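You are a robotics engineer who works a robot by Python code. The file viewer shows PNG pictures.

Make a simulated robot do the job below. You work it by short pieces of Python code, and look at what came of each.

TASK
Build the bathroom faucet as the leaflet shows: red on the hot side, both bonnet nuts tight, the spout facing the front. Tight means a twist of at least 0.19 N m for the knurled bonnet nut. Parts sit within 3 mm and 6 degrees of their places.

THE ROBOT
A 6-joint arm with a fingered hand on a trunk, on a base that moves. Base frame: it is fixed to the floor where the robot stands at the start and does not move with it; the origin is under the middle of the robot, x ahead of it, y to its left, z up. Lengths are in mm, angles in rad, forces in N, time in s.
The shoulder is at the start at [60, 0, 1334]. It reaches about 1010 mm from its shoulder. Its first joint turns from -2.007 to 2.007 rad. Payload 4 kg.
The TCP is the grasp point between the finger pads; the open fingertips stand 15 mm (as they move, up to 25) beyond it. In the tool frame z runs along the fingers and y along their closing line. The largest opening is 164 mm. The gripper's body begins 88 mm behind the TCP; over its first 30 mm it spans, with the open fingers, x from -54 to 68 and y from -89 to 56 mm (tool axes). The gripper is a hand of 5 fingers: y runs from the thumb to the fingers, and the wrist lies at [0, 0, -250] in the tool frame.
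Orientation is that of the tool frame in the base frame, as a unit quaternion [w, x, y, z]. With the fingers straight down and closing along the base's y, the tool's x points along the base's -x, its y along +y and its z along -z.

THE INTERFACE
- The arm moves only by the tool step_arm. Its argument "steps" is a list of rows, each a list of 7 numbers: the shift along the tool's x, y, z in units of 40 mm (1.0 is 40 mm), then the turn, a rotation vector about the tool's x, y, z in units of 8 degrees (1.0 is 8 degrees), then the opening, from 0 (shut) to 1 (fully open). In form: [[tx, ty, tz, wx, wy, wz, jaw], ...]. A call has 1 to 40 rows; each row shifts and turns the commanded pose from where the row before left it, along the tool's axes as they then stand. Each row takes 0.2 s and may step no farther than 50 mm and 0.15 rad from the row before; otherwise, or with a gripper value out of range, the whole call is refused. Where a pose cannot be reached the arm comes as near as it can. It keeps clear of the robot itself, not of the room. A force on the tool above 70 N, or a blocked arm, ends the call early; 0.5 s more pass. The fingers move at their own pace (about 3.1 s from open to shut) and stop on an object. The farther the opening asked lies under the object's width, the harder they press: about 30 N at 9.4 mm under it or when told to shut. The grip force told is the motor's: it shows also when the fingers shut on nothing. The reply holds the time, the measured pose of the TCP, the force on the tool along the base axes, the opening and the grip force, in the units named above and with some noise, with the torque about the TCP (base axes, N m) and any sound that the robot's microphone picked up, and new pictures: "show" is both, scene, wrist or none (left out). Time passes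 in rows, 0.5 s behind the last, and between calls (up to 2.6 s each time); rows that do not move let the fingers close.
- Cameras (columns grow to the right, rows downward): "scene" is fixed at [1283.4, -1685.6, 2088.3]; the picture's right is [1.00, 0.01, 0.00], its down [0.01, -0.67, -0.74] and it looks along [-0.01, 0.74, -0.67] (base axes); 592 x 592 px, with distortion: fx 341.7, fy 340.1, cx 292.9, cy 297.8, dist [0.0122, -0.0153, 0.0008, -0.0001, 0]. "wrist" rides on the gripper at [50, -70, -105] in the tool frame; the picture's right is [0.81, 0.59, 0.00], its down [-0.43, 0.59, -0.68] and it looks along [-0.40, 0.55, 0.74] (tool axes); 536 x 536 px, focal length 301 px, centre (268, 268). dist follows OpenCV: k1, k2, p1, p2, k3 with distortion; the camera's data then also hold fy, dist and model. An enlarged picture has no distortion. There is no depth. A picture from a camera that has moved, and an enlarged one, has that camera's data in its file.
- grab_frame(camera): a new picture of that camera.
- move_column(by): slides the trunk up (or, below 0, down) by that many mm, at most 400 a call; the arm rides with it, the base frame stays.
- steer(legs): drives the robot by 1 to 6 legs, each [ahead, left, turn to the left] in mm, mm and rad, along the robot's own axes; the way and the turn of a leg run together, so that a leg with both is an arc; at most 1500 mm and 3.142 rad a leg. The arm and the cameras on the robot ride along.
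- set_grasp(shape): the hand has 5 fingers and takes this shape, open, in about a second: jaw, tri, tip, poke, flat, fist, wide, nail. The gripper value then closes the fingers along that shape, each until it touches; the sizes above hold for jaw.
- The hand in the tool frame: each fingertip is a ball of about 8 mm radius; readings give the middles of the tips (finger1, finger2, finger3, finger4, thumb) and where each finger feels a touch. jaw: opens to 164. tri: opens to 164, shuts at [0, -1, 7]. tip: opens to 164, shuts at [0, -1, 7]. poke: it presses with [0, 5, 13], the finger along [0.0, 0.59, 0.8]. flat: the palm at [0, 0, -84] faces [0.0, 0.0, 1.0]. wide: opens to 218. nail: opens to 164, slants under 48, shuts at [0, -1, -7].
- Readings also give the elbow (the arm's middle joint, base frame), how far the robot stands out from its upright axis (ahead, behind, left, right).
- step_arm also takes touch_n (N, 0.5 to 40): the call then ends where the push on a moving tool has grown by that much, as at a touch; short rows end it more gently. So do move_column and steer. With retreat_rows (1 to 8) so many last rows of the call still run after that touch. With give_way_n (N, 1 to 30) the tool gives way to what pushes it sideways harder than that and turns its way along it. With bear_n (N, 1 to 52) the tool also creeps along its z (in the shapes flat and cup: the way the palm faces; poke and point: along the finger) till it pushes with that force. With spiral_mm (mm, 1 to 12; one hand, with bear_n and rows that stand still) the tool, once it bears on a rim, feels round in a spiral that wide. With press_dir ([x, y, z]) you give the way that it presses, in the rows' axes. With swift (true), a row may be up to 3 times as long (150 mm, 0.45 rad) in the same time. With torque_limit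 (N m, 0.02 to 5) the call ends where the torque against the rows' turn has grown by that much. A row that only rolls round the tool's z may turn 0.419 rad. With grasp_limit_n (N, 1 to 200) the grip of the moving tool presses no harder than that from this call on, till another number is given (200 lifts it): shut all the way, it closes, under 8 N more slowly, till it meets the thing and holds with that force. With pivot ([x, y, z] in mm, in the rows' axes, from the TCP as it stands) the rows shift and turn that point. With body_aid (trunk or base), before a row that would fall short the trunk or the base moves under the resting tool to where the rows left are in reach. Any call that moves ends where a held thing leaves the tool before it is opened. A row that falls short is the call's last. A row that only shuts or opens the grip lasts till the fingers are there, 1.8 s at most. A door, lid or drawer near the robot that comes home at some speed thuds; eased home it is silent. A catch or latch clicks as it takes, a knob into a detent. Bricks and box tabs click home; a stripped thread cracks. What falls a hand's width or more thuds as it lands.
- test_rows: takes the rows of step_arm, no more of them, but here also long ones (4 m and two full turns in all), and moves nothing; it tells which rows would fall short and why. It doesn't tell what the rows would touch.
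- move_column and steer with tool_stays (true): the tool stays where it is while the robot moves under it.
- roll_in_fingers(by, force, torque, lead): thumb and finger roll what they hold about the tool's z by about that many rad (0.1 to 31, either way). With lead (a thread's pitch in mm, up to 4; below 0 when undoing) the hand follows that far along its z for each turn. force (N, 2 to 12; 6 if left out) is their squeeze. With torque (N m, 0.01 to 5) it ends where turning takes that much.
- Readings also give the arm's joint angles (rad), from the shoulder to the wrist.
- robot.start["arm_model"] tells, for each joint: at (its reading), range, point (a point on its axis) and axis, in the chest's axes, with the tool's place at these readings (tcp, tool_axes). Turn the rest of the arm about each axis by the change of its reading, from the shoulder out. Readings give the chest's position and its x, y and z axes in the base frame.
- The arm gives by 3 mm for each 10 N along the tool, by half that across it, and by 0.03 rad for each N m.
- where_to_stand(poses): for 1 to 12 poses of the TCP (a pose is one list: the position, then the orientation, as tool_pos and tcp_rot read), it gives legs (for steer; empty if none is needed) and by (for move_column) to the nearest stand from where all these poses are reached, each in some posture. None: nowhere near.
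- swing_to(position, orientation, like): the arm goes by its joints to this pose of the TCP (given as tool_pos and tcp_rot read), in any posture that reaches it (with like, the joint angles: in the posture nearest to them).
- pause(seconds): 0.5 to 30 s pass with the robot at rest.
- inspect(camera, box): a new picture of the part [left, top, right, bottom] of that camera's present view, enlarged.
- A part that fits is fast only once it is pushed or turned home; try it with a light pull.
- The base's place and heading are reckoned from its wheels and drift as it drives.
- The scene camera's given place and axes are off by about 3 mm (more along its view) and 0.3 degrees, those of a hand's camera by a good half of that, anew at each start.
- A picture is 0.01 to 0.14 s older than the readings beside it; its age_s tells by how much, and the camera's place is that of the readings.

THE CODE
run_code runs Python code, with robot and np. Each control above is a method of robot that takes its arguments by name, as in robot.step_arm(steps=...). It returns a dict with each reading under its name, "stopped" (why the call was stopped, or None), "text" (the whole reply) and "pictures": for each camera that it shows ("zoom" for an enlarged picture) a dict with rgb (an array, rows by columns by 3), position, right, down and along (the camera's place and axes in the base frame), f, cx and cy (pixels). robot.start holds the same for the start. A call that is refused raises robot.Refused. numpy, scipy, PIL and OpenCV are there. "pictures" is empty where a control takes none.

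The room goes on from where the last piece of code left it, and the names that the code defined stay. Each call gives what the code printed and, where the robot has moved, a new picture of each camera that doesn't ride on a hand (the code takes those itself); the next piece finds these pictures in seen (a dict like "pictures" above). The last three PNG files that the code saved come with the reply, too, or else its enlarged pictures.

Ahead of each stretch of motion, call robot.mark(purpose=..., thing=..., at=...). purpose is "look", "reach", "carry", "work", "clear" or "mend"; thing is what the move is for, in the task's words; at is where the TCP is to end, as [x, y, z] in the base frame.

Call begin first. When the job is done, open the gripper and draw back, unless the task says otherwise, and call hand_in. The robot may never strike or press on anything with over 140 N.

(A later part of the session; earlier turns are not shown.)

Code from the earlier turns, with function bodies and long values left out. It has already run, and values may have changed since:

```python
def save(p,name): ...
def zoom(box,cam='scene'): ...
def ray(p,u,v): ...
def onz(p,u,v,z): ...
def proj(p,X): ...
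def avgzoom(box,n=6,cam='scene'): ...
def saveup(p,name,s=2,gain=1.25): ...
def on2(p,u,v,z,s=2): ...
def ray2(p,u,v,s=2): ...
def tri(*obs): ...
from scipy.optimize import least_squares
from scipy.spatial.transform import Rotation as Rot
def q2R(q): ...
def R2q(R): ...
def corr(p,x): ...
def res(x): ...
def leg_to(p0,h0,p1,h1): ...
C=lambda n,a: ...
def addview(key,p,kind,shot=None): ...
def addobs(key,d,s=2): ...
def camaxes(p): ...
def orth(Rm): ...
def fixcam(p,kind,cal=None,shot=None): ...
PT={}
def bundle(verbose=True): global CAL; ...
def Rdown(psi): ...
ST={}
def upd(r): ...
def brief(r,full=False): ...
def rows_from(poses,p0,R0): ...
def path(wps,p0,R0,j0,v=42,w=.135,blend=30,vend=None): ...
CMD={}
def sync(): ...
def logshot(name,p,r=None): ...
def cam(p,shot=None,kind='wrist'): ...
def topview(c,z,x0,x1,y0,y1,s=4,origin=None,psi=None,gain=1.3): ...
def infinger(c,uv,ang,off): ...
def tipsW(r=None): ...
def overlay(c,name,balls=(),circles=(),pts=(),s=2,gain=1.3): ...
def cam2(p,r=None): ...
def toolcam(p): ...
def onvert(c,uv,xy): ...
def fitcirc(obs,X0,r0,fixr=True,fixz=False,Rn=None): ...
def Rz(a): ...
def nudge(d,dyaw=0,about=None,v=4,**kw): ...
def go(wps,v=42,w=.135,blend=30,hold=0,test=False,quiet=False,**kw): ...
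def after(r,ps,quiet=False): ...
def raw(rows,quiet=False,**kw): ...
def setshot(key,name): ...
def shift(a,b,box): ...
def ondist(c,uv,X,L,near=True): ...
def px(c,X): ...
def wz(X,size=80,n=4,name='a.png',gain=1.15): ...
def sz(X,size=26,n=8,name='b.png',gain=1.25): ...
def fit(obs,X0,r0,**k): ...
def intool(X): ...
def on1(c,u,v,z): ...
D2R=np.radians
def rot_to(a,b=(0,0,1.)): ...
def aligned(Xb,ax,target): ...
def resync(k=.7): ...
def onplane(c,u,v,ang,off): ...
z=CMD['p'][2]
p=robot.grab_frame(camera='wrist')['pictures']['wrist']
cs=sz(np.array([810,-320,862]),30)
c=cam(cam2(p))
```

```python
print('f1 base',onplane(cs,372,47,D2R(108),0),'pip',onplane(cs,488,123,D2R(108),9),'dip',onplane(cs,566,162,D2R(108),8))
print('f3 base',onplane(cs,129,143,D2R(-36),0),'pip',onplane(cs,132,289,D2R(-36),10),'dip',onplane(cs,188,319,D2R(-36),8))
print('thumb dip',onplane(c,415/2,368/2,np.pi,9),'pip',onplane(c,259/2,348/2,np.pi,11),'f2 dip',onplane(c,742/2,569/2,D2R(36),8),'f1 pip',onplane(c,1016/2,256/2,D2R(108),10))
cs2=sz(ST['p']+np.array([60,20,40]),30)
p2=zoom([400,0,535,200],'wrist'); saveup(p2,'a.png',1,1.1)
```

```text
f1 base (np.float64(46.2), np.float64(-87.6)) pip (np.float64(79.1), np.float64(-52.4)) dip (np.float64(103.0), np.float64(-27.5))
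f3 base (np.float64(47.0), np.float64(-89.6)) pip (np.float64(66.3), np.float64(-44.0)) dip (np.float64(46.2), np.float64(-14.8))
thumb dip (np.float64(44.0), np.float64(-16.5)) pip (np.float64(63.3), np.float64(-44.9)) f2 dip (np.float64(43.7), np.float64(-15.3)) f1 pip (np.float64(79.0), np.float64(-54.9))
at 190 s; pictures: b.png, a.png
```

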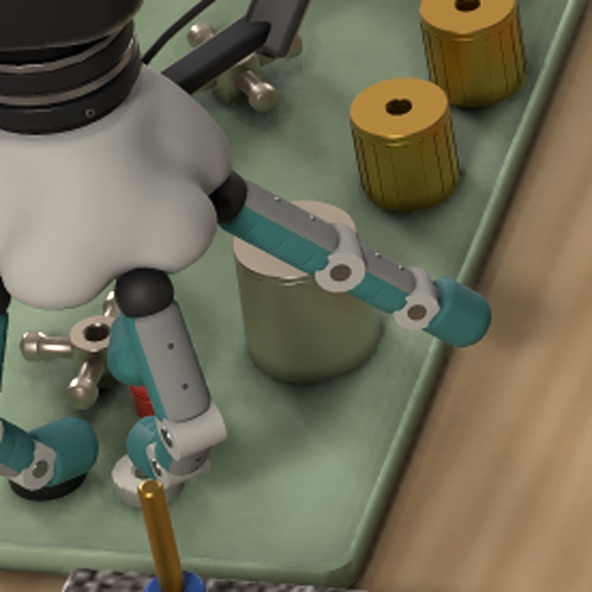

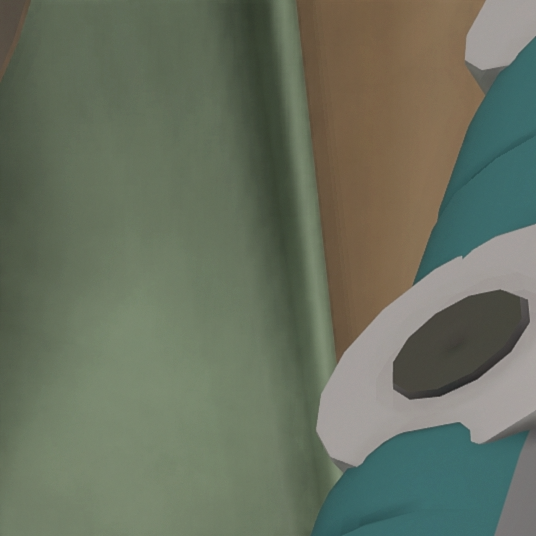

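```python
from scipy.optimize import fsolve
from functools import lru_cache
@lru_cache(None)
def fchain(r,z):
    def pts(x):
        a1=x[0];a2=a1-x[1];a3=a2-0.66*x[1]; P=[np.array([46.,-89.])]
        for L,a in ((48,a1),(35,a2),(22.5,a3)): P.append(P[-1]+L*np.array([np.sin(a),np.cos(a)]))
        return np.array(P)
    s=least_squares(lambda x:pts(x)[-1]-[r,z],[.4,.7],bounds=([-1,0],[2,2.5])); return pts(s.x)
for rz in [(23.8,-7),(13.5,-7),(12,7),(20,7),(44,7),(90,7),(94,5),(118,-11)]:
    P=fchain(*rz); d=P[3]-P[2]; print(rz,P.round(1).tolist(),'slant',np.degrees(np.arctan2(-d[0],d[1])).round())
def handpts(op,shape='nail',idle=('park',)):
    r=round(op/2+8,1); z=7 if (shape!='nail' or op>=48) else -7
    out=[]
    def add(ang,r,z,name):
        P=fchain(r,z); e=np.array([np.sin(D2R(ang)),np.cos(D2R(ang)),0])
        for i,rad in enumerate((10.5,9.5,8.3)):
            for t in np.linspace(0,1,9):
                q=P[i]+(P[i+1]-P[i])*t; out.append((e*q[0]+[0,0,q[1]],rad if not(i==2 and t>.7) else 8,name+'-'+'pmd'[i]))
    for a,n in ((180,'th'),(36,'f2'),(-36,'f3')): add(a,r,z,n)
    for a,n in ((108,'f1'),(-108,'f4')):
        if shape=='jaw': add(a,r,z,n); continue
        if 'park' in idle: add(a,118,-11,n)
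        if 'creep' in idle: add(a,94,5,n+'c')
    for rr in (0,15,30,42):
        for a in np.arange(0,360,30): out.append((np.array([rr*np.cos(D2R(a)),rr*np.sin(D2R(a)),-96.]),12,'palm'))
    for t in np.linspace(0,1,6): out.append((np.array([25,-35,-150.])*(1-t)+t*np.array([54,-76,-118.]),16,'cam'))
    return np.array([o[0] for o in out]),np.array([o[1] for o in out]),[o[2] for o in out]
def d_cyl(P,c,r,top,bot=840):
    a=np.hypot(P[:,0]-c[0],P[:,1]-c[1])-r; b=np.maximum(P[:,2]-top,bot-P[:,2]); return np.hypot(np.maximum(a,0),np.maximum(b,0))+np.minimum(np.maximum(a,b),0)
def d_wall(P,a,b,hw,top):
    a=np.array(a,float);b=np.array(b,float);d=b-a;t=np.clip((P[:,:2]-a)@d/(d@d),0,1); h=np.linalg.norm(P[:,:2]-a-t[:,None]*d,axis=1)-hw; v=P[:,2]-top
    return np.hypot(np.maximum(h,0),np.maximum(v,0))+np.minimum(np.maximum(h,v),0)
def d_box(P,c,ang,hx,hy,top):
    q=(P[:,:2]-c)@Rz(ang)[:2,:2]; e=np.c_[np.abs(q)-[hx,hy],P[:,2]-top]; return np.linalg.norm(np.maximum(e,0),axis=1)+np.minimum(e.max(1),0)
def d_han(P,c,ang=-5,top=872.4):
    out=d_cyl(P,c,9.5,top,top-18)
    for k in range(2):
        e=np.array([np.cos(D2R(ang+90*k)),np.sin(D2R(ang+90*k)),0]); C_=np.array([c[0],c[1],top-6.5]); t=np.clip((P-C_)@e,-25,25); out=np.minimum(out,np.linalg.norm(P-C_-t[:,None]*e,axis=1)-5.5)
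    return out
PT['capR']=np.array([809.2,-291.2,865.3]); PT['oring']=np.array([776,-329,861.5]); W1=np.array([813.9,-334.1,862.])
OB={'capR':lambda P:d_cyl(P,PT['capR'],9.5,865.3),'capB':lambda P:d_cyl(P,PT['capB'],9.5,865.3),'oring':lambda P:d_cyl(P,PT['oring'],14,862),
 'ring':lambda P:d_cyl(P,PT['ring'],14.5,863.5),'wash2':lambda P:d_cyl(P,PT['wash2'],11.8,862),
 'slv1':lambda P:d_cyl(P,PT['slv1'],23,902.7),'slv2':lambda P:d_cyl(P,PT['slv2'],23,902.7),'nut1':lambda P:d_cyl(P,PT['nut1'],18.5,890.3),'nut2':lambda P:d_cyl(P,PT['nut2'],18.5,890.3),
 'han1':lambda P:d_han(P,PT['han1']),'han2':lambda P:d_han(P,PT['han2'],45),'rod':lambda P:np.minimum(d_cyl(P,PT['rodtop'],3,952.1),d_cyl(P,PT['rodtop'],8,880)),
 'rim-y':lambda P:d_wall(P,(580,-347.5),(888,-386.5),2.5,863.7),'rim+x':lambda P:d_wall(P,(890,-386),(938,45),2.5,863.7),
 'rail1':lambda P:d_wall(P,(726,-282.3),(590,-270),3.5,865),
 'deck':lambda P:d_box(P,np.array([855.,-580.]),D2R(-5.85),60,153,903.5),
 'leaf':lambda P:d_wall(P,(750,-410),(712,-825),2,866)}
def clear(p,Rm,op,shape='nail',idle=('park',),skip=(),top=4,show=True):
    Q,rad,nm=handpts(op,shape,idle); P=np.array(p)+Q@Rm.T; res_=[]
    for k,f_ in OB.items():
        if k in skip: continue
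        d=f_(P)-rad; i=d.argmin(); res_.append((round(float(d[i]),1),k,nm[i]))
    res_.sort(); return res_[:top]
for psi in range(240,300,4): print(psi,clear([*W1[:2],855+1],Rdown(D2R(psi)),27))
```

```text
(23.8, -7) [[46.0, -89.0], [63.8, -44.4], [44.8, -15.1], [23.8, -7.0]] slant 69.0
(13.5, -7) [[46.0, -89.0], [56.2, -42.1], [34.7, -14.4], [13.5, -7.0]] slant 71.0
(12, 7) [[46.0, -89.0], [42.6, -41.1], [26.9, -9.8], [12.0, 7.0]] slant 42.0
(20, 7) [[46.0, -89.0], [50.0, -41.2], [35.5, -9.3], [20.0, 7.0]] slant 44.0
(44, 7) [[46.0, -89.0], [65.4, -45.1], [57.6, -11.0], [44.0, 7.0]] slant 37.0
(90, 7) [[46.0, -89.0], [66.0, -45.4], [80.6, -13.5], [90.0, 6.9]] slant -25.0
(94, 5) [[46.0, -89.0], [67.8, -46.3], [83.7, -15.1], [94.0, 5.0]] slant -27.0
(118, -11) [[46.0, -89.0], [78.6, -53.7], [102.3, -28.0], [117.6, -11.5]] slant -43.0
240 [(-4.8, 'slv1', 'th-p'), (-2.4, 'rim-y', 'f2-m'), (-0.9, 'oring', 'f3-d'), (7.9, 'capR', 'th-d')]
244 [(-4.8, 'slv1', 'th-p'), (-2.4, 'rim-y', 'f2-m'), (0.9, 'oring', 'f3-d'), (5.5, 'capR', 'th-d')]
248 [(-3.9, 'slv1', 'th-p'), (-2.3, 'rim-y', 'f2-m'), (2.8, 'oring', 'f3-d'), (3.2, 'capR', 'th-d')]
252 [(-2.2, 'rim-y', 'f2-m'), (-2.2, 'slv1', 'th-p'), (0.7, 'capR', 'th-m'), (4.8, 'oring', 'f3-d')]
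256 [(-1.8, 'rim-y', 'f2-m'), (-1.6, 'capR', 'th-m'), (-1.6, 'rail1', 'f4-d'), (0.3, 'slv1', 'th-p')]
260 [(-5.5, 'rail1', 'f4-d'), (-3.5, 'capR', 'th-d'), (-1.0, 'rim-y', 'f2-m'), (3.4, 'slv1', 'th-p')]
264 [(-4.8, 'capR', 'th-d'), (-4.7, 'rail1', 'f4-d'), (-0.7, 'rim-y', 'f3-m'), (6.4, 'han1', 'th-m')]
268 [(-5.6, 'capR', 'th-d'), (-1.5, 'rim-y', 'f3-m'), (2.4, 'rail1', 'f4-d'), (4.9, 'han1', 'th-m')]
272 [(-5.8, 'capR', 'th-d'), (-2.0, 'rim-y', 'f3-m'), (4.0, 'han1', 'th-m'), (10.2, 'rail1', 'f4-d')]
276 [(-6.0, 'capR', 'th-d'), (-2.3, 'rim-y', 'f3-m'), (3.9, 'han1', 'th-m'), (7.8, 'rim+x', 'f1-d')]
280 [(-5.8, 'capR', 'th-d'), (-2.4, 'rim-y', 'f3-m'), (4.4, 'han1', 'th-m'), (4.8, 'rim+x', 'f1-d')]
284 [(-5.7, 'capR', 'th-d'), (-2.4, 'rim-y', 'f3-m'), (1.0, 'rim+x', 'f1-d'), (5.1, 'han1', 'th-m')]
288 [(-5.0, 'capR', 'th-d'), (-3.2, 'rim+x', 'f1-d'), (-2.4, 'rim-y', 'f3-m'), (4.6, 'han1', 'th-m')]
292 [(-4.2, 'rim+x', 'f1-d'), (-3.7, 'capR', 'th-d'), (-2.4, 'rim-y', 'f3-m'), (1.8, 'slv1', 'f1-m')]
296 [(-4.2, 'slv1', 'f1-m'), (-2.6, 'rim+x', 'f1-d'), (-2.4, 'rim-y', 'f3-d'), (-1.9, 'capR', 'th-m')]
at 190 s; pictures: none, as the robot has not moved
```

```python
best=[]
for x in range(812,862,3):
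    for y in range(-344,-316,2):
        b=max((clear([x,y,856],Rdown(D2R(psi)),26,top=1)[0][0],psi) for psi in range(246,300,3))
        best.append((b[0],x,y,b[1]))
best.sort(reverse=True); print(best[:15])
for psi in range(240,300,4): print(psi,clear([*W1[:2],870],Rdown(D2R(psi)),27,'tip',('park','creep')))
```

```text
[(3.6, 845, -318, 294), (3.4, 842, -318, 291), (3.3, 845, -320, 294), (2.9, 845, -326, 291), (2.9, 842, -320, 291), (2.6, 839, -318, 288), (2.5, 845, -322, 294), (2.5, 842, -326, 288), (2.2, 845, -324, 291), (2.1, 839, -320, 288), (2.0, 842, -322, 291), (2.0, 839, -326, 285), (1.8, 842, -324, 288), (1.6, 839, -322, 288), (1.6, 839, -328, 285)]
240 [(-5.9, 'han1', 'f4c-d'), (0.6, 'oring', 'f3-d'), (1.2, 'rim+x', 'f1c-d'), (5.3, 'rim-y', 'f2-d')]
244 [(-1.8, 'han1', 'f4c-d'), (1.6, 'rim+x', 'f1c-d'), (2.0, 'oring', 'f3-d'), (5.7, 'rim-y', 'f2-d')]
248 [(1.6, 'rim+x', 'f1c-d'), (3.5, 'oring', 'f3-d'), (3.6, 'han1', 'f4c-d'), (5.7, 'capR', 'th-d')]
252 [(0.9, 'rail1', 'f4c-d'), (1.1, 'rim+x', 'f1c-d'), (4.1, 'capR', 'th-d'), (5.1, 'oring', 'f3-d')]
256 [(-3.1, 'rail1', 'f4c-d'), (0.3, 'rim+x', 'f1c-d'), (2.6, 'capR', 'th-d'), (6.6, 'oring', 'f3-d')]
260 [(-2.4, 'rail1', 'f4c-d'), (-0.9, 'rim+x', 'f1c-d'), (1.3, 'capR', 'th-d'), (8.1, 'oring', 'f3-d')]
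264 [(-2.5, 'rim+x', 'f1c-d'), (0.3, 'capR', 'th-d'), (2.2, 'rail1', 'f4c-d'), (8.9, 'rim-y', 'f3-m')]
268 [(-4.7, 'rim+x', 'f1c-d'), (-0.4, 'capR', 'th-d'), (8.1, 'rim-y', 'f3-d'), (8.2, 'rail1', 'f4c-d')]
272 [(-6.6, 'rim+x', 'f1c-d'), (-0.8, 'capR', 'th-d'), (7.2, 'rim-y', 'f3-d'), (12.6, 'oring', 'f3-d')]
276 [(-6.7, 'rim+x', 'f1c-d'), (-1.0, 'capR', 'th-d'), (6.5, 'rim-y', 'f3-d'), (13.2, 'han1', 'th-m')]
280 [(-6.1, 'rim+x', 'f1c-d'), (-0.9, 'capR', 'th-d'), (5.9, 'rim-y', 'f3-d'), (13.5, 'han1', 'th-m')]
284 [(-2.6, 'rim+x', 'f1c-d'), (-0.5, 'capR', 'th-d'), (5.5, 'rim-y', 'f3-d'), (12.1, 'han1', 'th-m')]
288 [(0.2, 'capR', 'th-d'), (1.5, 'rim+x', 'f1c-d'), (5.1, 'rim-y', 'f3-d'), (7.6, 'slv1', 'f1c-m')]
292 [(1.2, 'capR', 'th-d'), (1.8, 'slv1', 'f1c-m'), (4.9, 'rim-y', 'f3-d'), (6.1, 'rim+x', 'f1c-d')]
296 [(-4.1, 'slv1', 'f1c-m'), (2.4, 'capR', 'th-d'), (4.8, 'rim-y', 'f3-d'), (6.7, 'han1', 'th-m')]
at 190 s; pictures: none, as the robot has not moved
```

```python
for t in np.linspace(0,1,6):
    pp=np.array([814,-334,862.])*(1-t)+t*np.array([840,-326.5,862.]); print(pp.round(),clear(pp,Rdown(D2R(275+11*t)),8))
robot.mark(purpose='mend',thing='washer',at=[840,-326.5,862])
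r=go([(np.array([813.5,-334.3,872.]),Rdown(D2R(275)),8)],v=4,hold=2,quiet=True)
r=go([(np.array([813.5,-334.3,859.]),None,8)],v=2.5,touch_n=3)
```

```text
[ 814. -334.  862.] [(1.6, 'capR', 'th-m'), (6.6, 'rim-y', 'f3-m'), (12.7, 'rim+x', 'f1-d'), (13.9, 'han1', 'th-m')]
[ 819. -332.  862.] [(1.6, 'capR', 'th-m'), (7.6, 'rim-y', 'f3-m'), (13.3, 'han1', 'th-m'), (14.7, 'rim+x', 'f1-d')]
[ 824. -331.  862.] [(1.9, 'capR', 'th-m'), (8.8, 'rim-y', 'f3-m'), (13.4, 'han1', 'th-m'), (13.4, 'slv1', 'th-p')]
[ 830. -330.  862.] [(2.8, 'capR', 'th-m'), (10.1, 'rim-y', 'f3-m'), (10.1, 'slv1', 'th-p'), (14.0, 'han1', 'th-m')]
[ 835. -328.  862.] [(4.6, 'capR', 'th-m'), (6.9, 'slv1', 'th-p'), (11.5, 'rim-y', 'f3-m'), (15.2, 'han1', 'th-m')]
[ 840. -326.  862.] [(3.7, 'slv1', 'th-p'), (7.1, 'capR', 'th-m'), (13.0, 'rim-y', 'f3-m'), (16.8, 'han1', 'th-m')]
t 193.6 pos [814.9, -333.8, 862.8] psi 4.7964 z [ 0.    -0.006 -1.   ] F [-0.6, -0.4, 1.3] T [-0.01, -0.01, -0.01] w 8.6 gf 0.1 stopped stopped in row 6: the force on the tool changed by as much as was asked; the commanded pose now lies on the row's line, as far along as the tool got
    fingertips: [[110.8, -36.3, -10.3], [7.4, 10.5, -7.9], [-7.0, 8.3, -7.3], [-111.4, -36.0, -10.0], [0.3, -11.7, -8.2]]
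    touch: [-, -, [-3.6, 9.3, -3.1], -, -]
    stopped in row 6: the force on the tool changed by as much as was asked; the commanded pose now lies on the row's line, as far along as the tool got
    err [1.4 0.5 0. ] rot deg [-0.34 -0.01 -0.19]
at 194 s; pictures: scene
```

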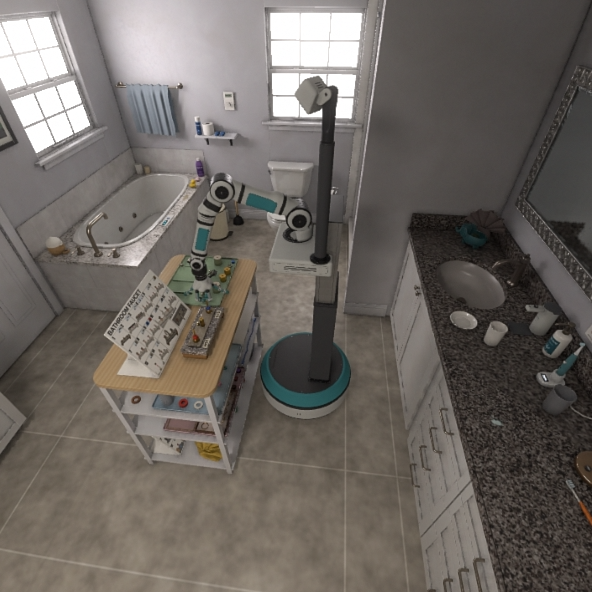

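```python
z=CMD['p'][2]
r=go([(np.array([828,-333,z]),Rdown(D2R(276)),None),(np.array([840.5,-327,z]),Rdown(D2R(286)),None)],v=4,w=.05,blend=6,bear_n=2.5)
r=go([(CMD['p']+np.array([0,0,5.]),None,8),(CMD['p']+np.array([0,0,9.]),None,27)],v=3,hold=1)
cw=wz(np.array([840,-327,862]),150)
cs=sz(np.array([835,-320,862]),30)
```

```text
t 195.8 pos [840.7, -327.1, 861.4] psi 4.9852 z [ 0.002 -0.002 -1.   ] F [-0.4, -0.3, 3.0] T [0.02, 0.01, 0.0] w 8.6 gf 0.1 stopped None
    fingertips: [[111.8, -35.6, -10.1], [7.4, 10.5, -7.9], [-7.4, 8.5, -7.6], [-111.4, -36.0, -10.0], [0.3, -11.7, -8.2]]
    touch: [-, -, [-3.9, 9.1, -3.0], -, [0.4, -8.6, 0.5]]
    err [ 0.2 -0.1 -1.4] rot deg [-0.1  -0.13 -0.37]
t 197.5 pos [842.9, -326.7, 870.8] psi 4.9852 z [ 0.002 -0.002 -1.   ] F [-0.3, -0.5, 0.3] T [-0.01, -0.03, 0.0] w 26.7 gf 0.0 stopped None
    fingertips: [[111.8, -35.6, -10.1], [12.6, 16.8, -6.6], [-13.4, 17.3, -8.2], [-111.4, -36.0, -10.0], [-0.1, -21.1, -6.8]]
    err [ 2.4  0.3 -1. ] rot deg [-0.1  -0.13 -0.37]
at 198 s; pictures: scene, a.png, b.png
```

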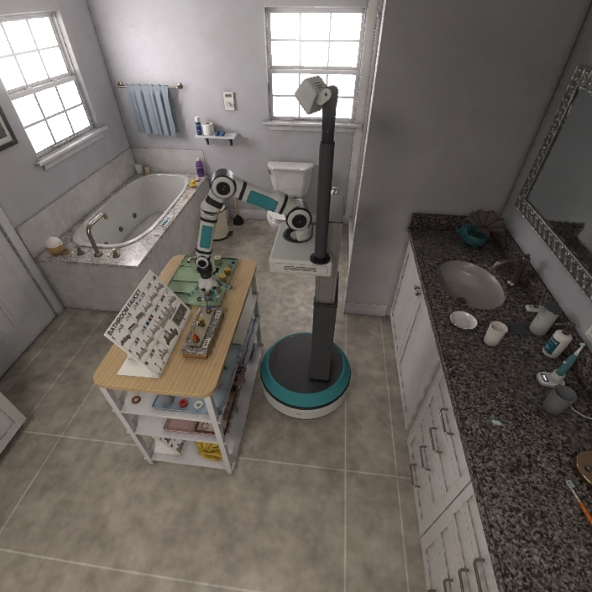

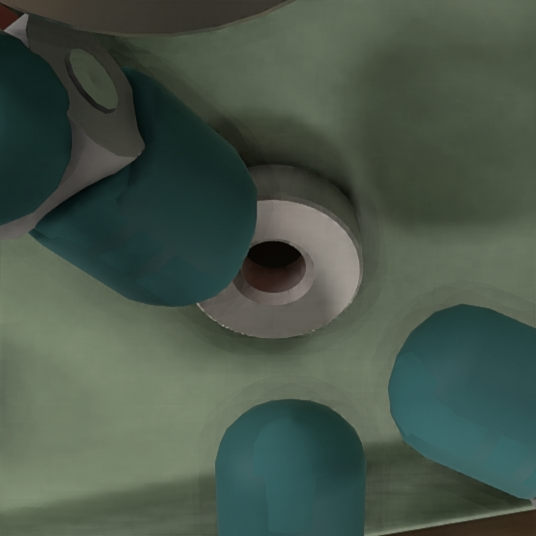

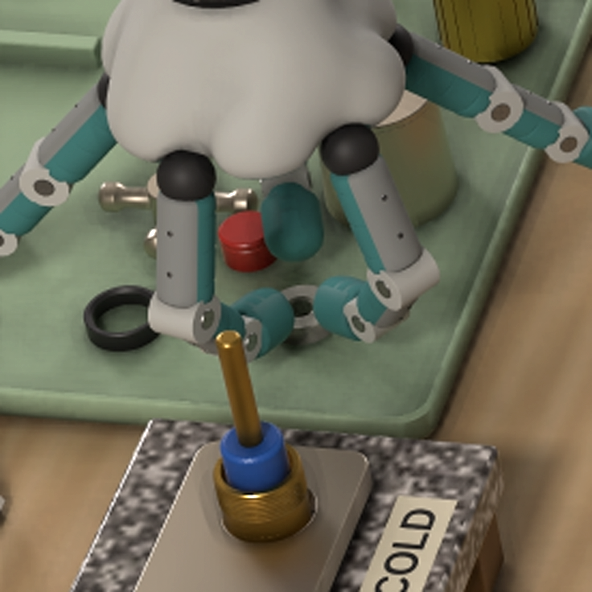

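```python
X,r_,e=fit([(cw,'e',[(360,268),(278,338),(278,201),(205,310),(335,312),(335,220)])],[840,-327,861.8],11.5,fixz=True); print(X,r_,e,intool(X))
W1=X
for psi in (282,285,288,291): print(psi,clear([*W1[:2],856],Rdown(D2R(psi)),31))
```

```text
[ 840.244 -327.888  861.8  ] 11.5 1.57 [-2.894  0.409  8.996]
282 [(-1.9, 'slv1', 'th-p'), (0.6, 'rim-y', 'f3-m'), (5.0, 'capR', 'th-m'), (9.2, 'rim+x', 'f2-m')]
285 [(0.2, 'rim-y', 'f3-m'), (1.4, 'slv1', 'th-p'), (2.9, 'capR', 'th-m'), (8.0, 'rim+x', 'f2-m')]
288 [(-0.1, 'rim-y', 'f3-m'), (0.9, 'capR', 'th-m'), (4.7, 'slv1', 'th-p'), (6.9, 'rim+x', 'f2-m')]
291 [(-0.9, 'capR', 'th-m'), (-0.3, 'rim-y', 'f3-m'), (5.8, 'han1', 'th-m'), (5.9, 'rim+x', 'f2-m')]
at 198 s; pictures: none, as the robot has not moved
```

```python
e=ST['p']-CMD['p']
tgt=np.array([W1[0]-1.0,W1[1]+0.3,851.])
r=go([(np.array([tgt[0],tgt[1],865.]),Rdown(D2R(286.5)),30),(tgt,None,30)],v=2.5,blend=2,touch_n=3)
cw=wz(W1,150)
```

```text
t 200.0 pos [840.1, -328.4, 854.0] psi 4.9953 z [-0.004 -0.001 -1.   ] F [0.1, 0.0, 0.2] T [0.04, 0.0, -0.01] w 30.2 gf 0.0 stopped stopped in row 10: the force on the tool changed by as much as was asked; the commanded pose now lies on the row's line, as far along as the tool got
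    fingertips: [[111.8, -35.6, -10.1], [13.1, 17.9, -7.3], [-14.3, 17.8, -7.8], [-111.4, -36.0, -10.0], [-0.5, -23.9, -8.6]]
    touch: [-, [13.1, 17.6, 0.5], -, -, -]
    stopped in row 10: the force on the tool changed by as much as was asked; the commanded pose now lies on the row's line, as far along as the tool got
    err [ 0.9 -0.8  0. ] rot deg [-0.03  0.23 -0.29]
at 200 s; pictures: scene, a.png
```

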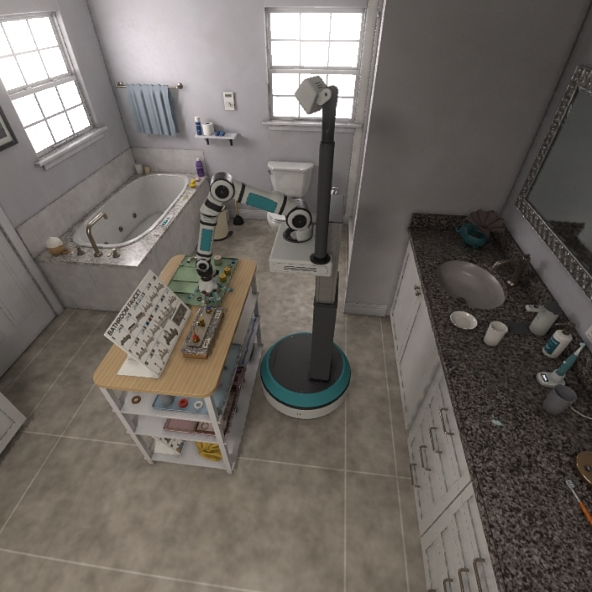

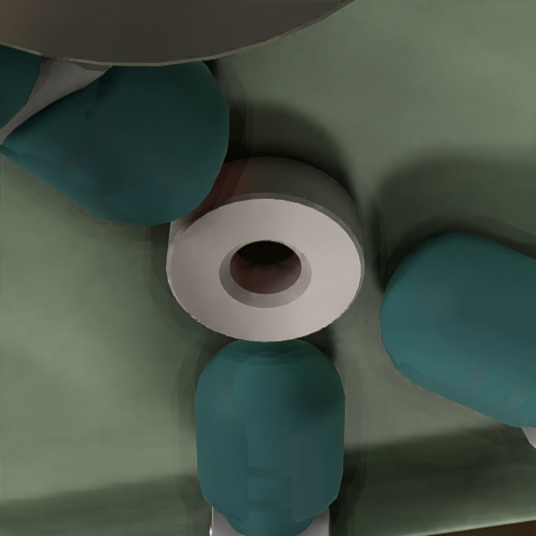

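```python
r=raw([(None,None,0)]*3,grasp_limit_n=5,bear_n=3)
if r['grip_width']>15:
    sync()
    r=raw([((0,0,5),None,0),((0,0,8),None,0),((0,0,8),None,0),((0,0,8),None,0)])
cw=wz(ST['p']+np.array([0,0,7]),150)
```

```text
t 201.7 pos [838.8, -327.5, 853.3] psi 4.9953 z [-0.01   0.001 -1.   ] F [-0.4, 0.3, 3.8] T [0.11, 0.16, 0.01] w 21.1 gf 5.2 stopped None
    mean force: [-0.34, -0.26, 3.05]
    fingertips: [[103.7, -32.3, -2.3], [10.8, 15.4, -8.1], [-10.9, 15.5, -7.8], [-105.7, -32.6, -5.5], [0.2, -18.4, -7.5]]
    touch: [[102.5, -32.9, 3.0], [8.3, 8.9, -7.9], [-6.7, 8.9, -8.4], [-106.8, -34.2, 1.6], [0.5, -11.9, -6.3]]
    err [-0.4  0.1 -0.7] rot deg [ 0.03  0.58 -0.29]
t 203.0 pos [838.9, -327.9, 881.9] psi 5.0035 z [ 0.    -0.002 -1.   ] F [-0.1, 0.2, -0.5] T [0.02, 0.0, 0.0] w 20.4 gf 5.4 stopped None
    fingertips: [[94.6, -29.5, 3.1], [11.1, 14.2, -7.8], [-11.0, 14.1, -7.8], [-100.7, -32.7, 0.2], [0.2, -18.4, -7.5]]
    touch: [-, [7.9, 8.3, -6.4], [-6.8, 8.9, -7.8], -, [-0.1, -11.6, -6.9]]
    err [ 0.1 -0.4 -0.4] rot deg [-0.14 -0.6   0.47]
at 203 s; pictures: scene, a.png
```

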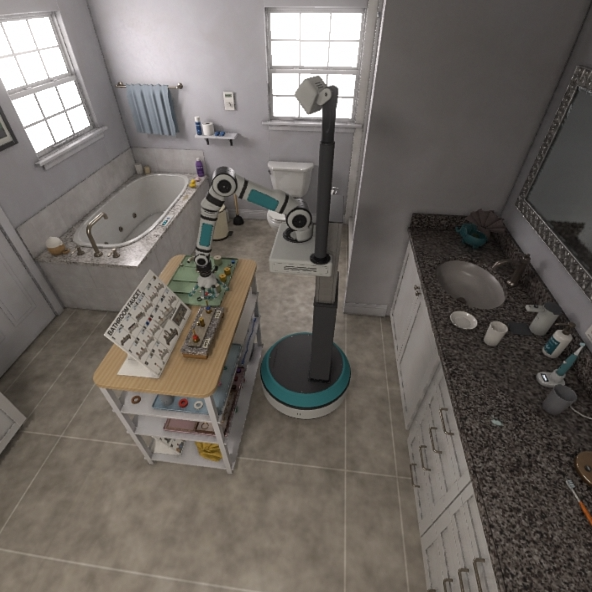

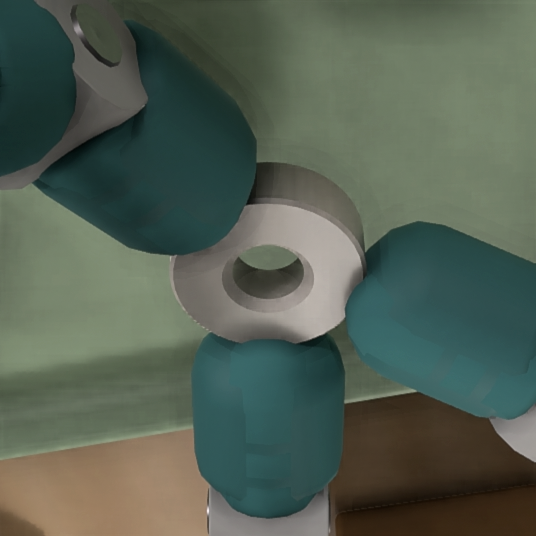

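```python
X,r_,e=fit([(cw,'e',[(172,272),(267,344),(280,203),(362,262),(195,320),(335,222)])],ST['p']+[0,0,7.5],11.5,fixz=False,fixr=True); print(X,r_,e,intool(X))
X,r_,e=fit([(cw,'e',[(172,272),(267,344),(280,203),(362,262),(195,320),(335,222)])],ST['p']+[0,0,7.7],11.5,fixz=True,fixr=False); print(X,r_,e,intool(X))
robot.mark(purpose='carry',thing='washer',at=[867.5,-485.5,950])
r=go([(np.array([842,-340,965.]),Rdown(D2R(275)),None),(np.array([860,-440,1010.]),Rdown(D2R(235)),None),(np.array([867.3,-485.5,1002.]),Rdown(D2R(220)),None)],v=36)
cw=wz(ST['p']+np.array([0,0,-2]),130)
cs=sz(ST['p']+np.array([0,0,-10]),27)
```

```text
[ 838.64  -328.534  889.875] 11.5 0.35 [-0.433  0.548 -7.973]
[ 838.557 -328.766  889.6  ] 11.53 0.35 [-0.58   0.746 -7.698]
t 205.8 pos [867.8, -484.7, 1002.5] psi 3.8433 z [ 0.01  -0.002 -1.   ] F [0.3, -1.0, 0.8] T [0.02, -0.01, -0.02] w 20.4 gf 4.9 stopped None
    fingertips: [[94.6, -29.5, 3.1], [11.1, 14.2, -7.8], [-11.0, 14.1, -7.8], [-100.0, -33.0, -0.2], [0.2, -18.4, -7.5]]
    touch: [-, [7.9, 8.6, -6.6], [-7.2, 8.7, -6.4], -, [-0.5, -11.7, -6.8]]
    err [0.5 0.8 0.5] rot deg [-0.14 -0.57  0.2 ]
at 206 s; pictures: scene, a.png, b.png
```

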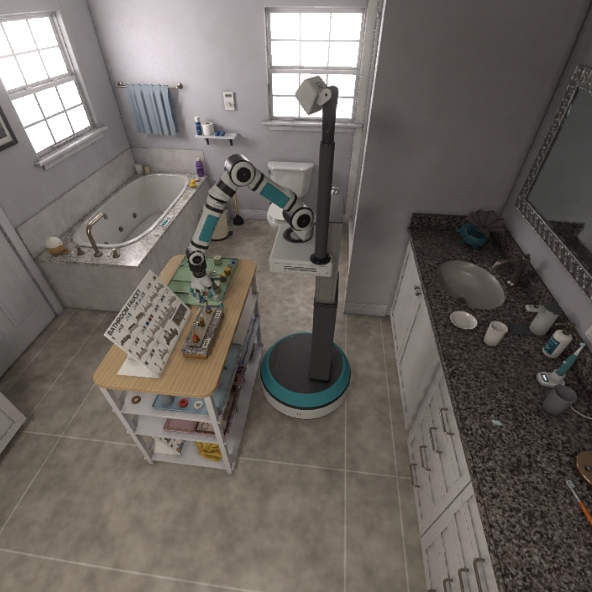

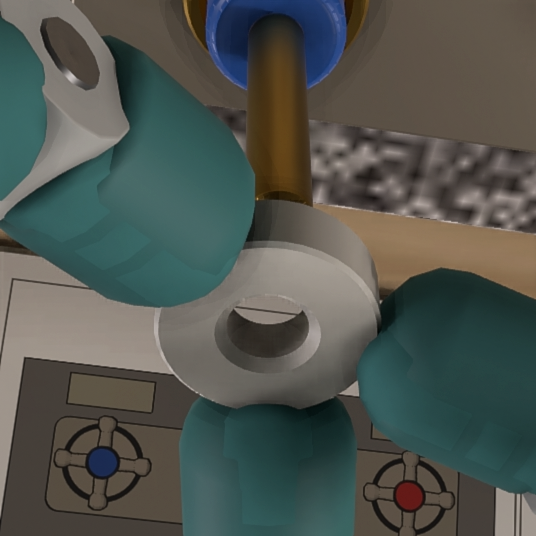

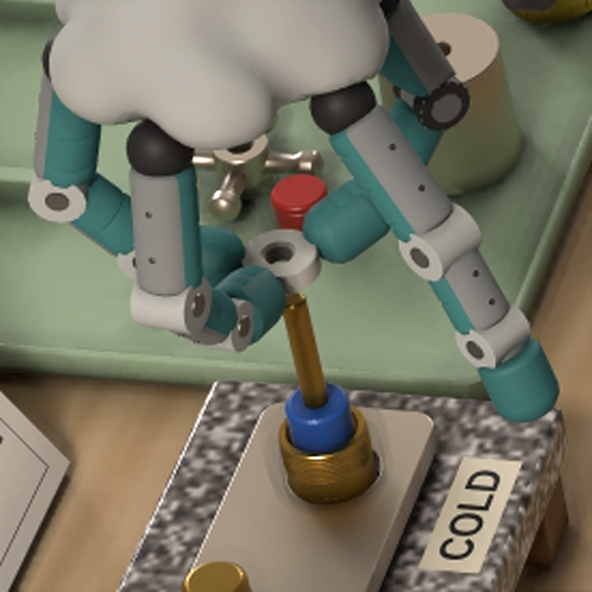

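```python
Xa,r_,e=fit([(cw,'e',[(160,325),(268,410),(280,247),(377,315),(185,378),(345,272)]),(cs,'c',(279,253))],ST['p']+[0,0,7.7],11.5); print('washer',Xa,e,intool(Xa))
Xa1,r_,e=fit([(cw,'e',[(160,325),(268,410),(280,247),(377,315),(185,378),(345,272)])],ST['p']+[0,0,7.7],11.5); print('washer w only',Xa1,e,intool(Xa1))
def stemxy(obs,X0,zr=(950,991)):
    """obs: (cam,(u,v)) points on the stem's middle line; vertical stem"""
    def f_(x):
        out=[]
        for c,uv in obs:
            o,d=ray(c,*uv); n=np.cross(d,[0,0,1.]); n/=np.linalg.norm(n); out.append((np.r_[x,970]-o)@n)
        return out
    s=least_squares(f_,X0); return s.x,np.round(s.fun,2)
print(stemxy([(cw,(283,195)),(cw,(277,50)),(cs,(295,305)),(cs,(312,395))],[867.5,-485.5]))
print('stem top scene',onz(cs,294,298,991.5))
```

```text
washer [ 866.225 -484.918 1009.666] 1.26 [-0.791  1.3   -7.18 ]
washer w only [ 865.37  -484.981 1008.593] 0.74 [-1.303  2.    -6.116]
(array([ 867.281, -486.231]), array([ 0.27, -0.27, -0.52,  0.52]))
stem top scene [ 867.512 -484.816  991.5  ]
at 206 s; pictures: none, as the robot has not moved
```

```python
want=ST['p'][:2]+np.array([1.4,-0.8]); print('want',want)
p0=CMD['p'].copy()
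r=go([(p0+np.array([1.4,-0.8,-6.5]),None,None)],v=3,touch_n=3)
d=want-ST['p'][:2]; print(d)
if not r['stopped']:
    p0=CMD['p'].copy()
    r=go([(p0+np.r_[d*.8,-3],None,None),(p0+np.r_[d*.8,-14],None,None)],v=3,blend=1,touch_n=3)
cw=wz(ST['p']+np.array([0,0,-2]),130)
```

```text
want [ 869.2 -485.5]
t 206.9 pos [868.8, -486.2, 996.2] psi 3.8451 z [ 0.008 -0.006 -1.   ] F [0.2, -0.5, -1.2] T [0.02, 0.0, -0.03] w 20.5 gf 4.5 stopped None
    fingertips: [[94.6, -29.5, 3.1], [9.8, 14.0, -7.5], [-11.0, 14.1, -7.8], [-100.0, -33.0, -0.2], [0.2, -18.4, -7.5]]
    touch: [-, [8.2, 7.7, -8.3], [-6.9, 8.7, -6.5], -, [0.1, -11.9, -6.9]]
    err [0.1 0.1 0.7] rot deg [-0.35 -0.47  0.31]
[0.4 0.7]
t 208.7 pos [869.2, -486.5, 980.9] psi 3.8451 z [ 0.008 -0.006 -1.   ] F [0.7, 0.0, -0.6] T [0.02, -0.03, 0.02] w 20.6 gf 5.0 stopped None
    fingertips: [[94.6, -29.5, 3.1], [10.9, 13.6, -7.4], [-11.0, 14.1, -7.8], [-100.0, -33.0, -0.2], [0.2, -18.4, -7.5]]
    touch: [-, [7.9, 9.5, -8.3], [-6.4, 8.9, -7.0], -, [0.1, -11.6, -7.0]]
    err [ 0.2 -0.8 -0.6] rot deg [-0.35 -0.47  0.31]
at 209 s; pictures: scene, a.png
```

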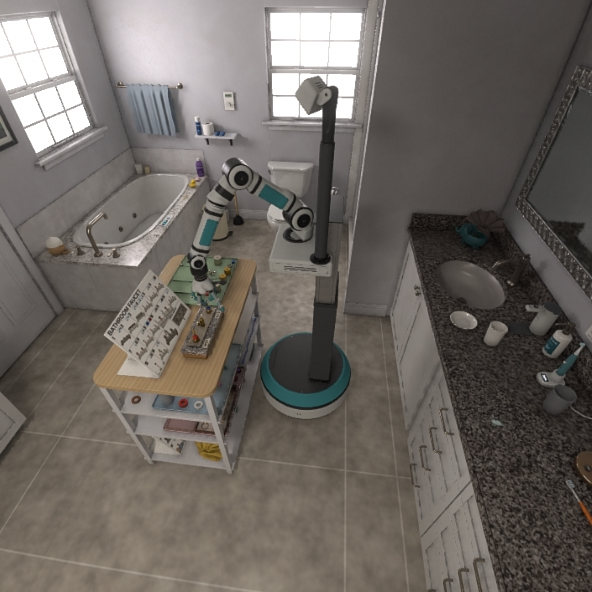

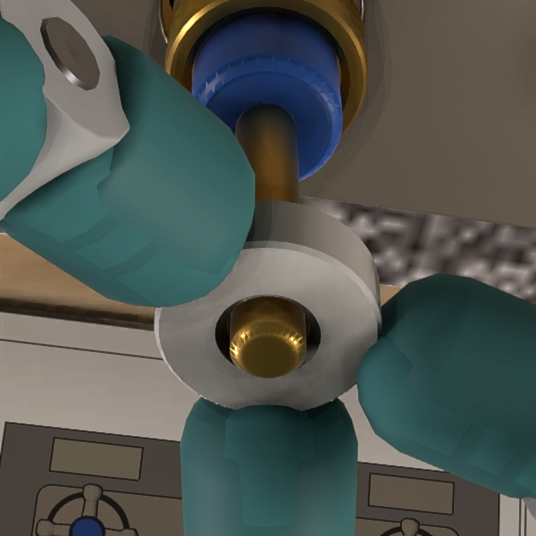

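```python
r=go([(CMD['p']+np.array([0,0,-40.]),None,None)],v=5,touch_n=3.5)
cw=wz(ST['p']+np.array([0,0,0]),150)
cs=sz(ST['p']+np.array([0,0,0]),27)
```

```text
t 211.2 pos [868.9, -486.8, 946.8] psi 3.8451 z [ 0.007 -0.008 -1.   ] F [-0.6, 0.0, 0.9] T [-0.01, 0.0, 0.0] w 20.7 gf 5.3 stopped stopped in row 10: the force on the tool changed by as much as was asked; the commanded pose now lies on the row's line, as far along as the tool got
    fingertips: [[94.6, -29.5, 3.1], [11.2, 14.1, -6.9], [-10.1, 14.0, -7.7], [-100.0, -33.0, -0.2], [0.2, -18.4, -7.5]]
    touch: [-, [8.4, 9.2, -7.6], [-7.0, 8.8, -7.6], -, [-0.8, -11.5, -7.8]]
    stopped in row 10: the force on the tool changed by as much as was asked; the commanded pose now lies on the row's line, as far along as the tool got
    err [-0.1 -1.1  0. ] rot deg [-0.45 -0.42  0.31]
at 211 s; pictures: scene, a.png, b.png
```

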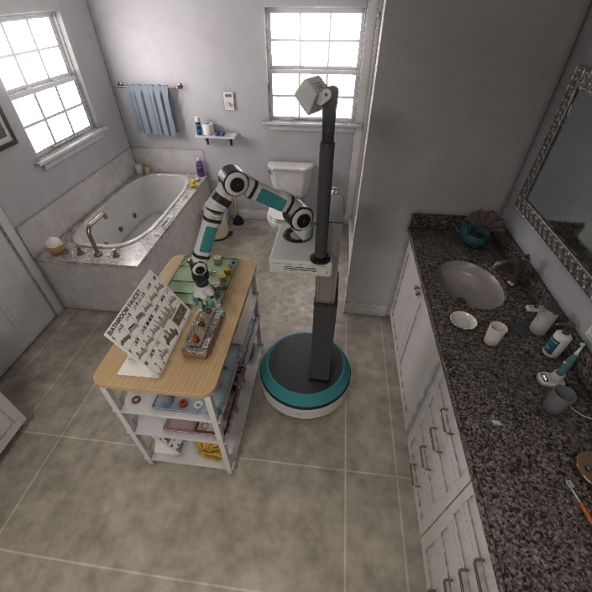

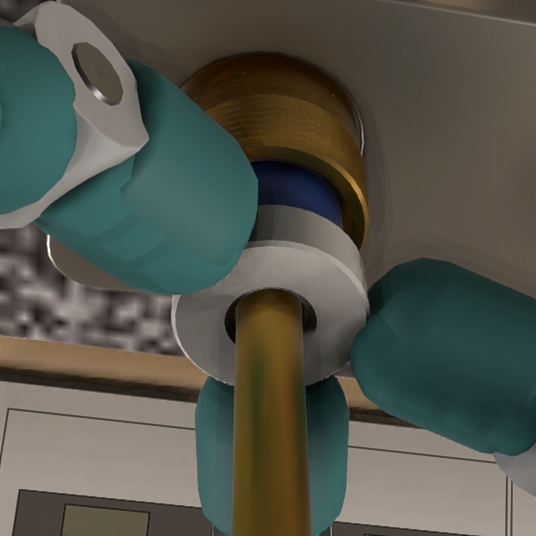

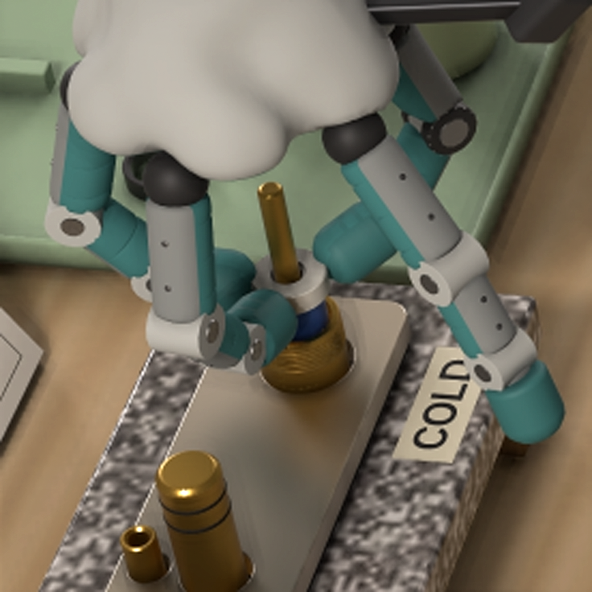

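```python
robot.mark(purpose='clear',thing='washer',at=[868,-486,1006])
r=raw([(None,None,34),(None,None,34)],quiet=True)
r=go([(CMD['p']+np.array([0,0,60.]),None,34)],v=25)
cs=sz(np.array([780,-170,862]),44)
cs1=sz(np.array([867,-486,950]),27,name='a.png')
```

```text
t 214.3 pos [870.4, -484.6, 1006.9] psi 3.8451 z [ 0.007 -0.008 -1.   ] F [0.7, -0.3, -0.9] T [0.03, 0.0, -0.03] w 33.8 gf 0.1 stopped None
    fingertips: [[110.0, -36.4, -8.3], [15.1, 20.0, -6.9], [-14.5, 20.1, -6.7], [-113.0, -36.6, -11.6], [-0.2, -24.4, -8.1]]
    err [1.4 1.1 0.1] rot deg [-0.45 -0.42  0.31]
at 214 s; pictures: scene, b.png, a.png
```

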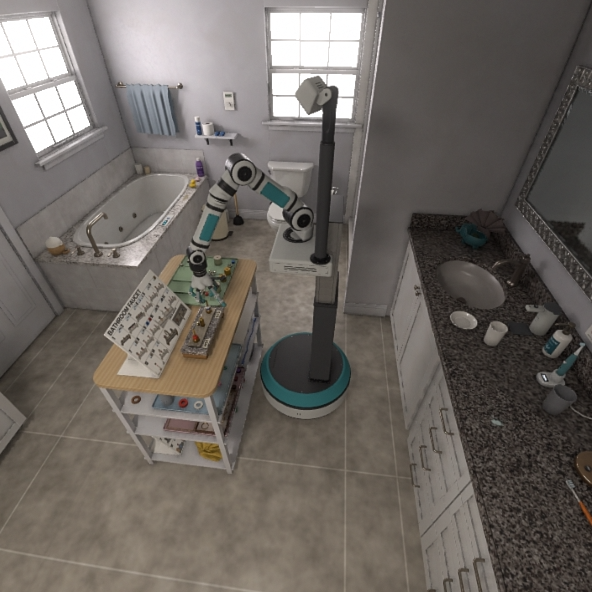

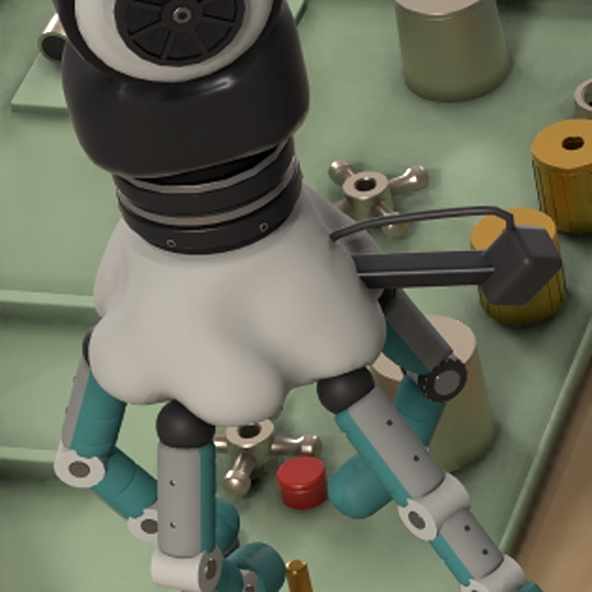

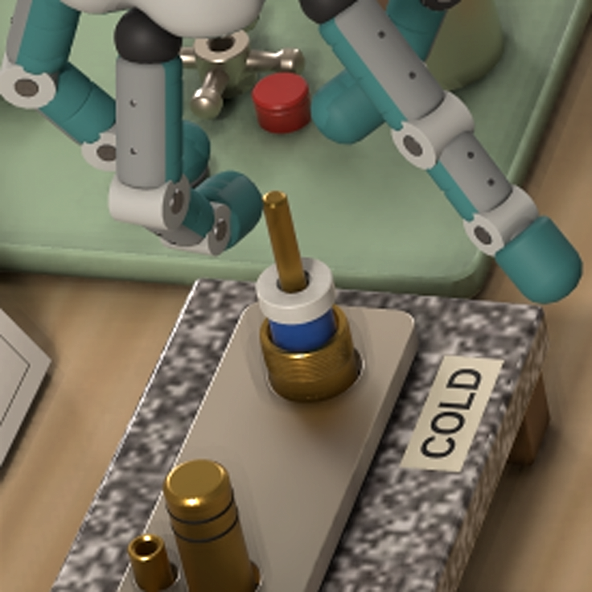

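```python
print('rail2',onz(cs,5,296,865),onz(cs,92,300,865),onz(cs,5,303,865)); print('han2',onz(cs,366,184,872.4),[onz(cs,*q,866) for q in [(340,170),(415,176),(397,225)]])
print('pad',onz(cs,12,105,858),onz(cs,60,108,858))
OB['rail2']=lambda P:d_wall(P,(737,-188.5),(600,-175),3.5,865)
OB['han2']=lambda P:d_han(P,PT['han2'],28)
OB['spout']=lambda P:np.minimum(d_wall(P,(713,-80),(722,30),13,882),d_box(P,np.array([670.,-30]),D2R(-6),70,85,858))
def handpts(op,shape='nail',idle=('park',)):
    r=round(op/2+8,1); z=7 if (shape!='nail' or op>=48) else -7
    out=[]
    def add(ang,r,z,name):
        P=fchain(r,z); e=np.array([np.sin(D2R(ang)),np.cos(D2R(ang)),0])
        for i,rad in enumerate((10.5,9.5,8.3)):
            for t in np.linspace(0,1,9):
                q=P[i]+(P[i+1]-P[i])*t; out.append((e*q[0]+[0,0,q[1]],rad if not(i==2 and t>.7) else 8,name+'-'+'pmd'[i]))
    for a,n in ((180,'th'),(36,'f2'),(-36,'f3')): add(a,r,z,n)
    for a,n in ((108,'f1'),(-108,'f4')):
        if shape=='jaw': add(a,r,z,n); continue
        if 'park' in idle: add(a,118,-11,n)
        if 'creep' in idle: add(a,94,5,n+'c')
    for rr in (0,12,24,36,47):
        for a in np.arange(0,360,12): out.append((np.array([rr*np.cos(D2R(a)),rr*np.sin(D2R(a)),-96.]),12,'palm'))
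    for t in np.linspace(0,1,6): out.append((np.array([25,-35,-150.])*(1-t)+t*np.array([54,-76,-118.]),16,'cam'))
    return np.array([o[0] for o in out]),np.array([o[1] for o in out]),[o[2] for o in out]
handpts=lru_cache(None)(handpts)
best=[]
for x in range(760,850,5):
    for y in range(-215,-120,5):
        b=max((clear([x,y,854.5],Rdown(D2R(psi)),30,top=1,skip=('wash2',))[0][0],psi) for psi in range(40,356,6))
        if b[0]>0: best.append((round(float(np.hypot(x-784.6,y+170.8))),b[0],x,y,b[1]))
best.sort(); print(best[:25])
print(sorted([(clear([*PT['wash2'][:2],870],Rdown(D2R(psi)),30,'tip',top=3,skip=('wash2','rod')),psi) for psi in range(40,356,6)],key=lambda t:-t[0][0][0])[:6])
```

```text
rail2 [ 657.716 -175.885  865.   ] [ 695.58  -178.093  865.   ] [ 658.921 -180.647  865.   ]
han2 [ 799.94  -104.751  872.4  ] [array([783.841, -86.364, 866.   ]), array([817.791, -90.272, 866.   ]), array([ 816.472, -125.508,  866.   ])]
pad [622.34  -29.338 858.   ] [644.63  -31.316 858.   ]
[(28, 0.1, 795, -145, 340), (30, 1.6, 800, -145, 334), (31, 1.2, 780, -140, 322), (31, 1.6, 785, -140, 322), (32, 0.9, 775, -140, 178), (33, 1.7, 805, -145, 340), (34, 3.2, 770, -140, 292), (36, 0.8, 760, -145, 298), (37, 0.4, 775, -135, 298), (37, 1.8, 815, -150, 232), (37, 4.1, 765, -140, 292), (39, 2.9, 820, -155, 232), (39, 5.0, 770, -135, 298), (39, 5.7, 760, -140, 142), (40, 1.2, 815, -145, 232), (41, 5.2, 820, -150, 232), (41, 8.0, 765, -135, 148), (42, 1.7, 775, -130, 298), (42, 2.6, 825, -160, 238), (43, 0.1, 815, -140, 238), (43, 5.4, 760, -135, 142), (43, 6.2, 770, -130, 298), (43, 6.5, 825, -155, 238), (44, 4.4, 820, -145, 232), (45, 0.8, 830, -170, 274)]
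[([(19.5, 'han2', 'f1-d'), (21.1, 'nut1', 'f2-m'), (24.4, 'han1', 'f3-m')], 316), ([(19.3, 'nut1', 'f2-m'), (20.7, 'han2', 'f1-d'), (25.9, 'han1', 'f3-m')], 322), ([(18.6, 'han2', 'th-m'), (23.6, 'han1', 'f3-m'), (23.7, 'nut1', 'f2-m')], 310), ([(18.5, 'nut1', 'f2-m'), (18.9, 'rail1', 'f4-d'), (19.6, 'han2', 'f1-d')], 334), ([(18.4, 'nut1', 'f2-m'), (24.2, 'han2', 'f1-d'), (25.8, 'rail1', 'f4-d')], 328), ([(13.7, 'rail1', 'f4-d'), (17.9, 'han2', 'f1-d'), (19.7, 'nut1', 'f2-m')], 340)]
at 214 s; pictures: none, as the robot has not moved
```

```python
def Rtilt(psi,th,phi):
    """degrees; wrist leans by th toward azimuth phi"""
    ax=np.array([-np.sin(D2R(phi)),np.cos(D2R(phi)),0]); return Rot.from_rotvec(ax*D2R(th)).as_matrix()@Rdown(D2R(psi))
print(Rtilt(260,11,80)[:,2])
for th in (8,10,12):
    for t in np.linspace(0,1,5):
        pp=np.array([784.6,-170.8,864.])*(1-t)+t*np.array([822,-152,864.]); print(th,pp.round(),clear(pp,Rtilt(260-28*t,th*(1-.6*t),80-28*t),8,skip=('wash2',)))
robot.mark(purpose='reach',thing='washer',at=[784.6,-170.8,864])
Rw=Rtilt(260,11,80)
r=go([(np.array([830,-330,1010.]),Rtilt(240,5,80),20),(np.array([786,-165,975.]),Rw,8)],v=42)
p=robot.grab_frame(camera='wrist')['pictures']['wrist']; saveup(p,'a.png',2,1.1)
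cs=sz(np.array([785,-170,880]),30)
```

```text
[-0.033 -0.188 -0.982]
8 [ 785. -171.  864.] [(-12.5, 'nut1', 'f1-m'), (1.6, 'rod', 'palm'), (4.3, 'spout', 'f4-d'), (5.8, 'rim+x', 'f1-d')]
8 [ 794. -166.  864.] [(-8.4, 'nut1', 'f1-m'), (-2.1, 'han2', 'th-m'), (-0.6, 'rim+x', 'f1-d'), (1.1, 'rod', 'palm')]
8 [ 803. -161.  864.] [(-17.2, 'spout', 'f4-d'), (-3.3, 'han2', 'th-m'), (-0.8, 'nut1', 'f1-m'), (1.2, 'rim+x', 'f1-d')]
8 [ 813. -157.  864.] [(0.8, 'spout', 'f4-d'), (4.7, 'han2', 'th-d'), (7.0, 'nut1', 'f1-m'), (7.2, 'rim+x', 'f1-d')]
8 [ 822. -152.  864.] [(10.9, 'nut2', 'th-p'), (11.4, 'han2', 'th-d'), (12.4, 'rim+x', 'f1-d'), (13.8, 'nut1', 'f1-m')]
10 [ 785. -171.  864.] [(-13.7, 'nut1', 'f1-m'), (3.0, 'rod', 'palm'), (3.0, 'spout', 'f4-d'), (5.2, 'rim+x', 'f1-d')]
10 [ 794. -166.  864.] [(-9.5, 'nut1', 'f1-m'), (-2.9, 'han2', 'th-m'), (-1.7, 'rim+x', 'f1-d'), (0.9, 'spout', 'f4-d')]
10 [ 803. -161.  864.] [(-17.2, 'spout', 'f4-d'), (-4.0, 'han2', 'th-m'), (-1.2, 'nut1', 'f1-m'), (0.5, 'rim+x', 'f1-d')]
10 [ 813. -157.  864.] [(0.9, 'spout', 'f4-d'), (4.5, 'han2', 'th-d'), (6.6, 'nut1', 'f1-m'), (6.8, 'rim+x', 'f1-d')]
10 [ 822. -152.  864.] [(10.1, 'nut2', 'th-p'), (11.3, 'han2', 'th-d'), (12.1, 'rim+x', 'f1-d'), (13.5, 'nut1', 'f1-m')]
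12 [ 785. -171.  864.] [(-13.8, 'nut1', 'f1-m'), (1.7, 'spout', 'f4-d'), (4.6, 'han2', 'th-m'), (4.7, 'rim+x', 'f1-d')]
12 [ 794. -166.  864.] [(-9.3, 'nut1', 'f1-m'), (-3.7, 'han2', 'th-m'), (-2.8, 'rim+x', 'f1-d'), (0.5, 'spout', 'f4-d')]
12 [ 803. -161.  864.] [(-17.2, 'spout', 'f4-d'), (-4.6, 'han2', 'th-m'), (-1.5, 'nut1', 'f1-m'), (-0.3, 'rim+x', 'f1-d')]
12 [ 813. -157.  864.] [(0.9, 'spout', 'f4-d'), (4.4, 'han2', 'th-d'), (6.2, 'nut1', 'f1-m'), (6.4, 'rim+x', 'f1-d')]
12 [ 822. -152.  864.] [(9.3, 'nut2', 'th-p'), (11.3, 'han2', 'th-d'), (11.8, 'rim+x', 'f1-d'), (13.3, 'nut1', 'f1-m')]
t 216.9 pos [785.7, -165.2, 973.4] psi 4.5425 z [-0.022 -0.188 -0.982] F [-1.0, -0.5, 0.2] T [-0.03, 0.01, -0.03] w 12.7 gf 1.9 stopped None
    fingertips: [[109.3, -34.8, -6.6], [7.7, 11.3, -8.3], [-7.3, 9.3, -8.4], [-108.5, -36.3, -7.7], [-0.2, -12.9, -9.3]]
    err [-0.3 -0.2 -1.6] rot deg [ 0.01 -0.58  0.37]
at 217 s; pictures: scene, a.png, b.png
```

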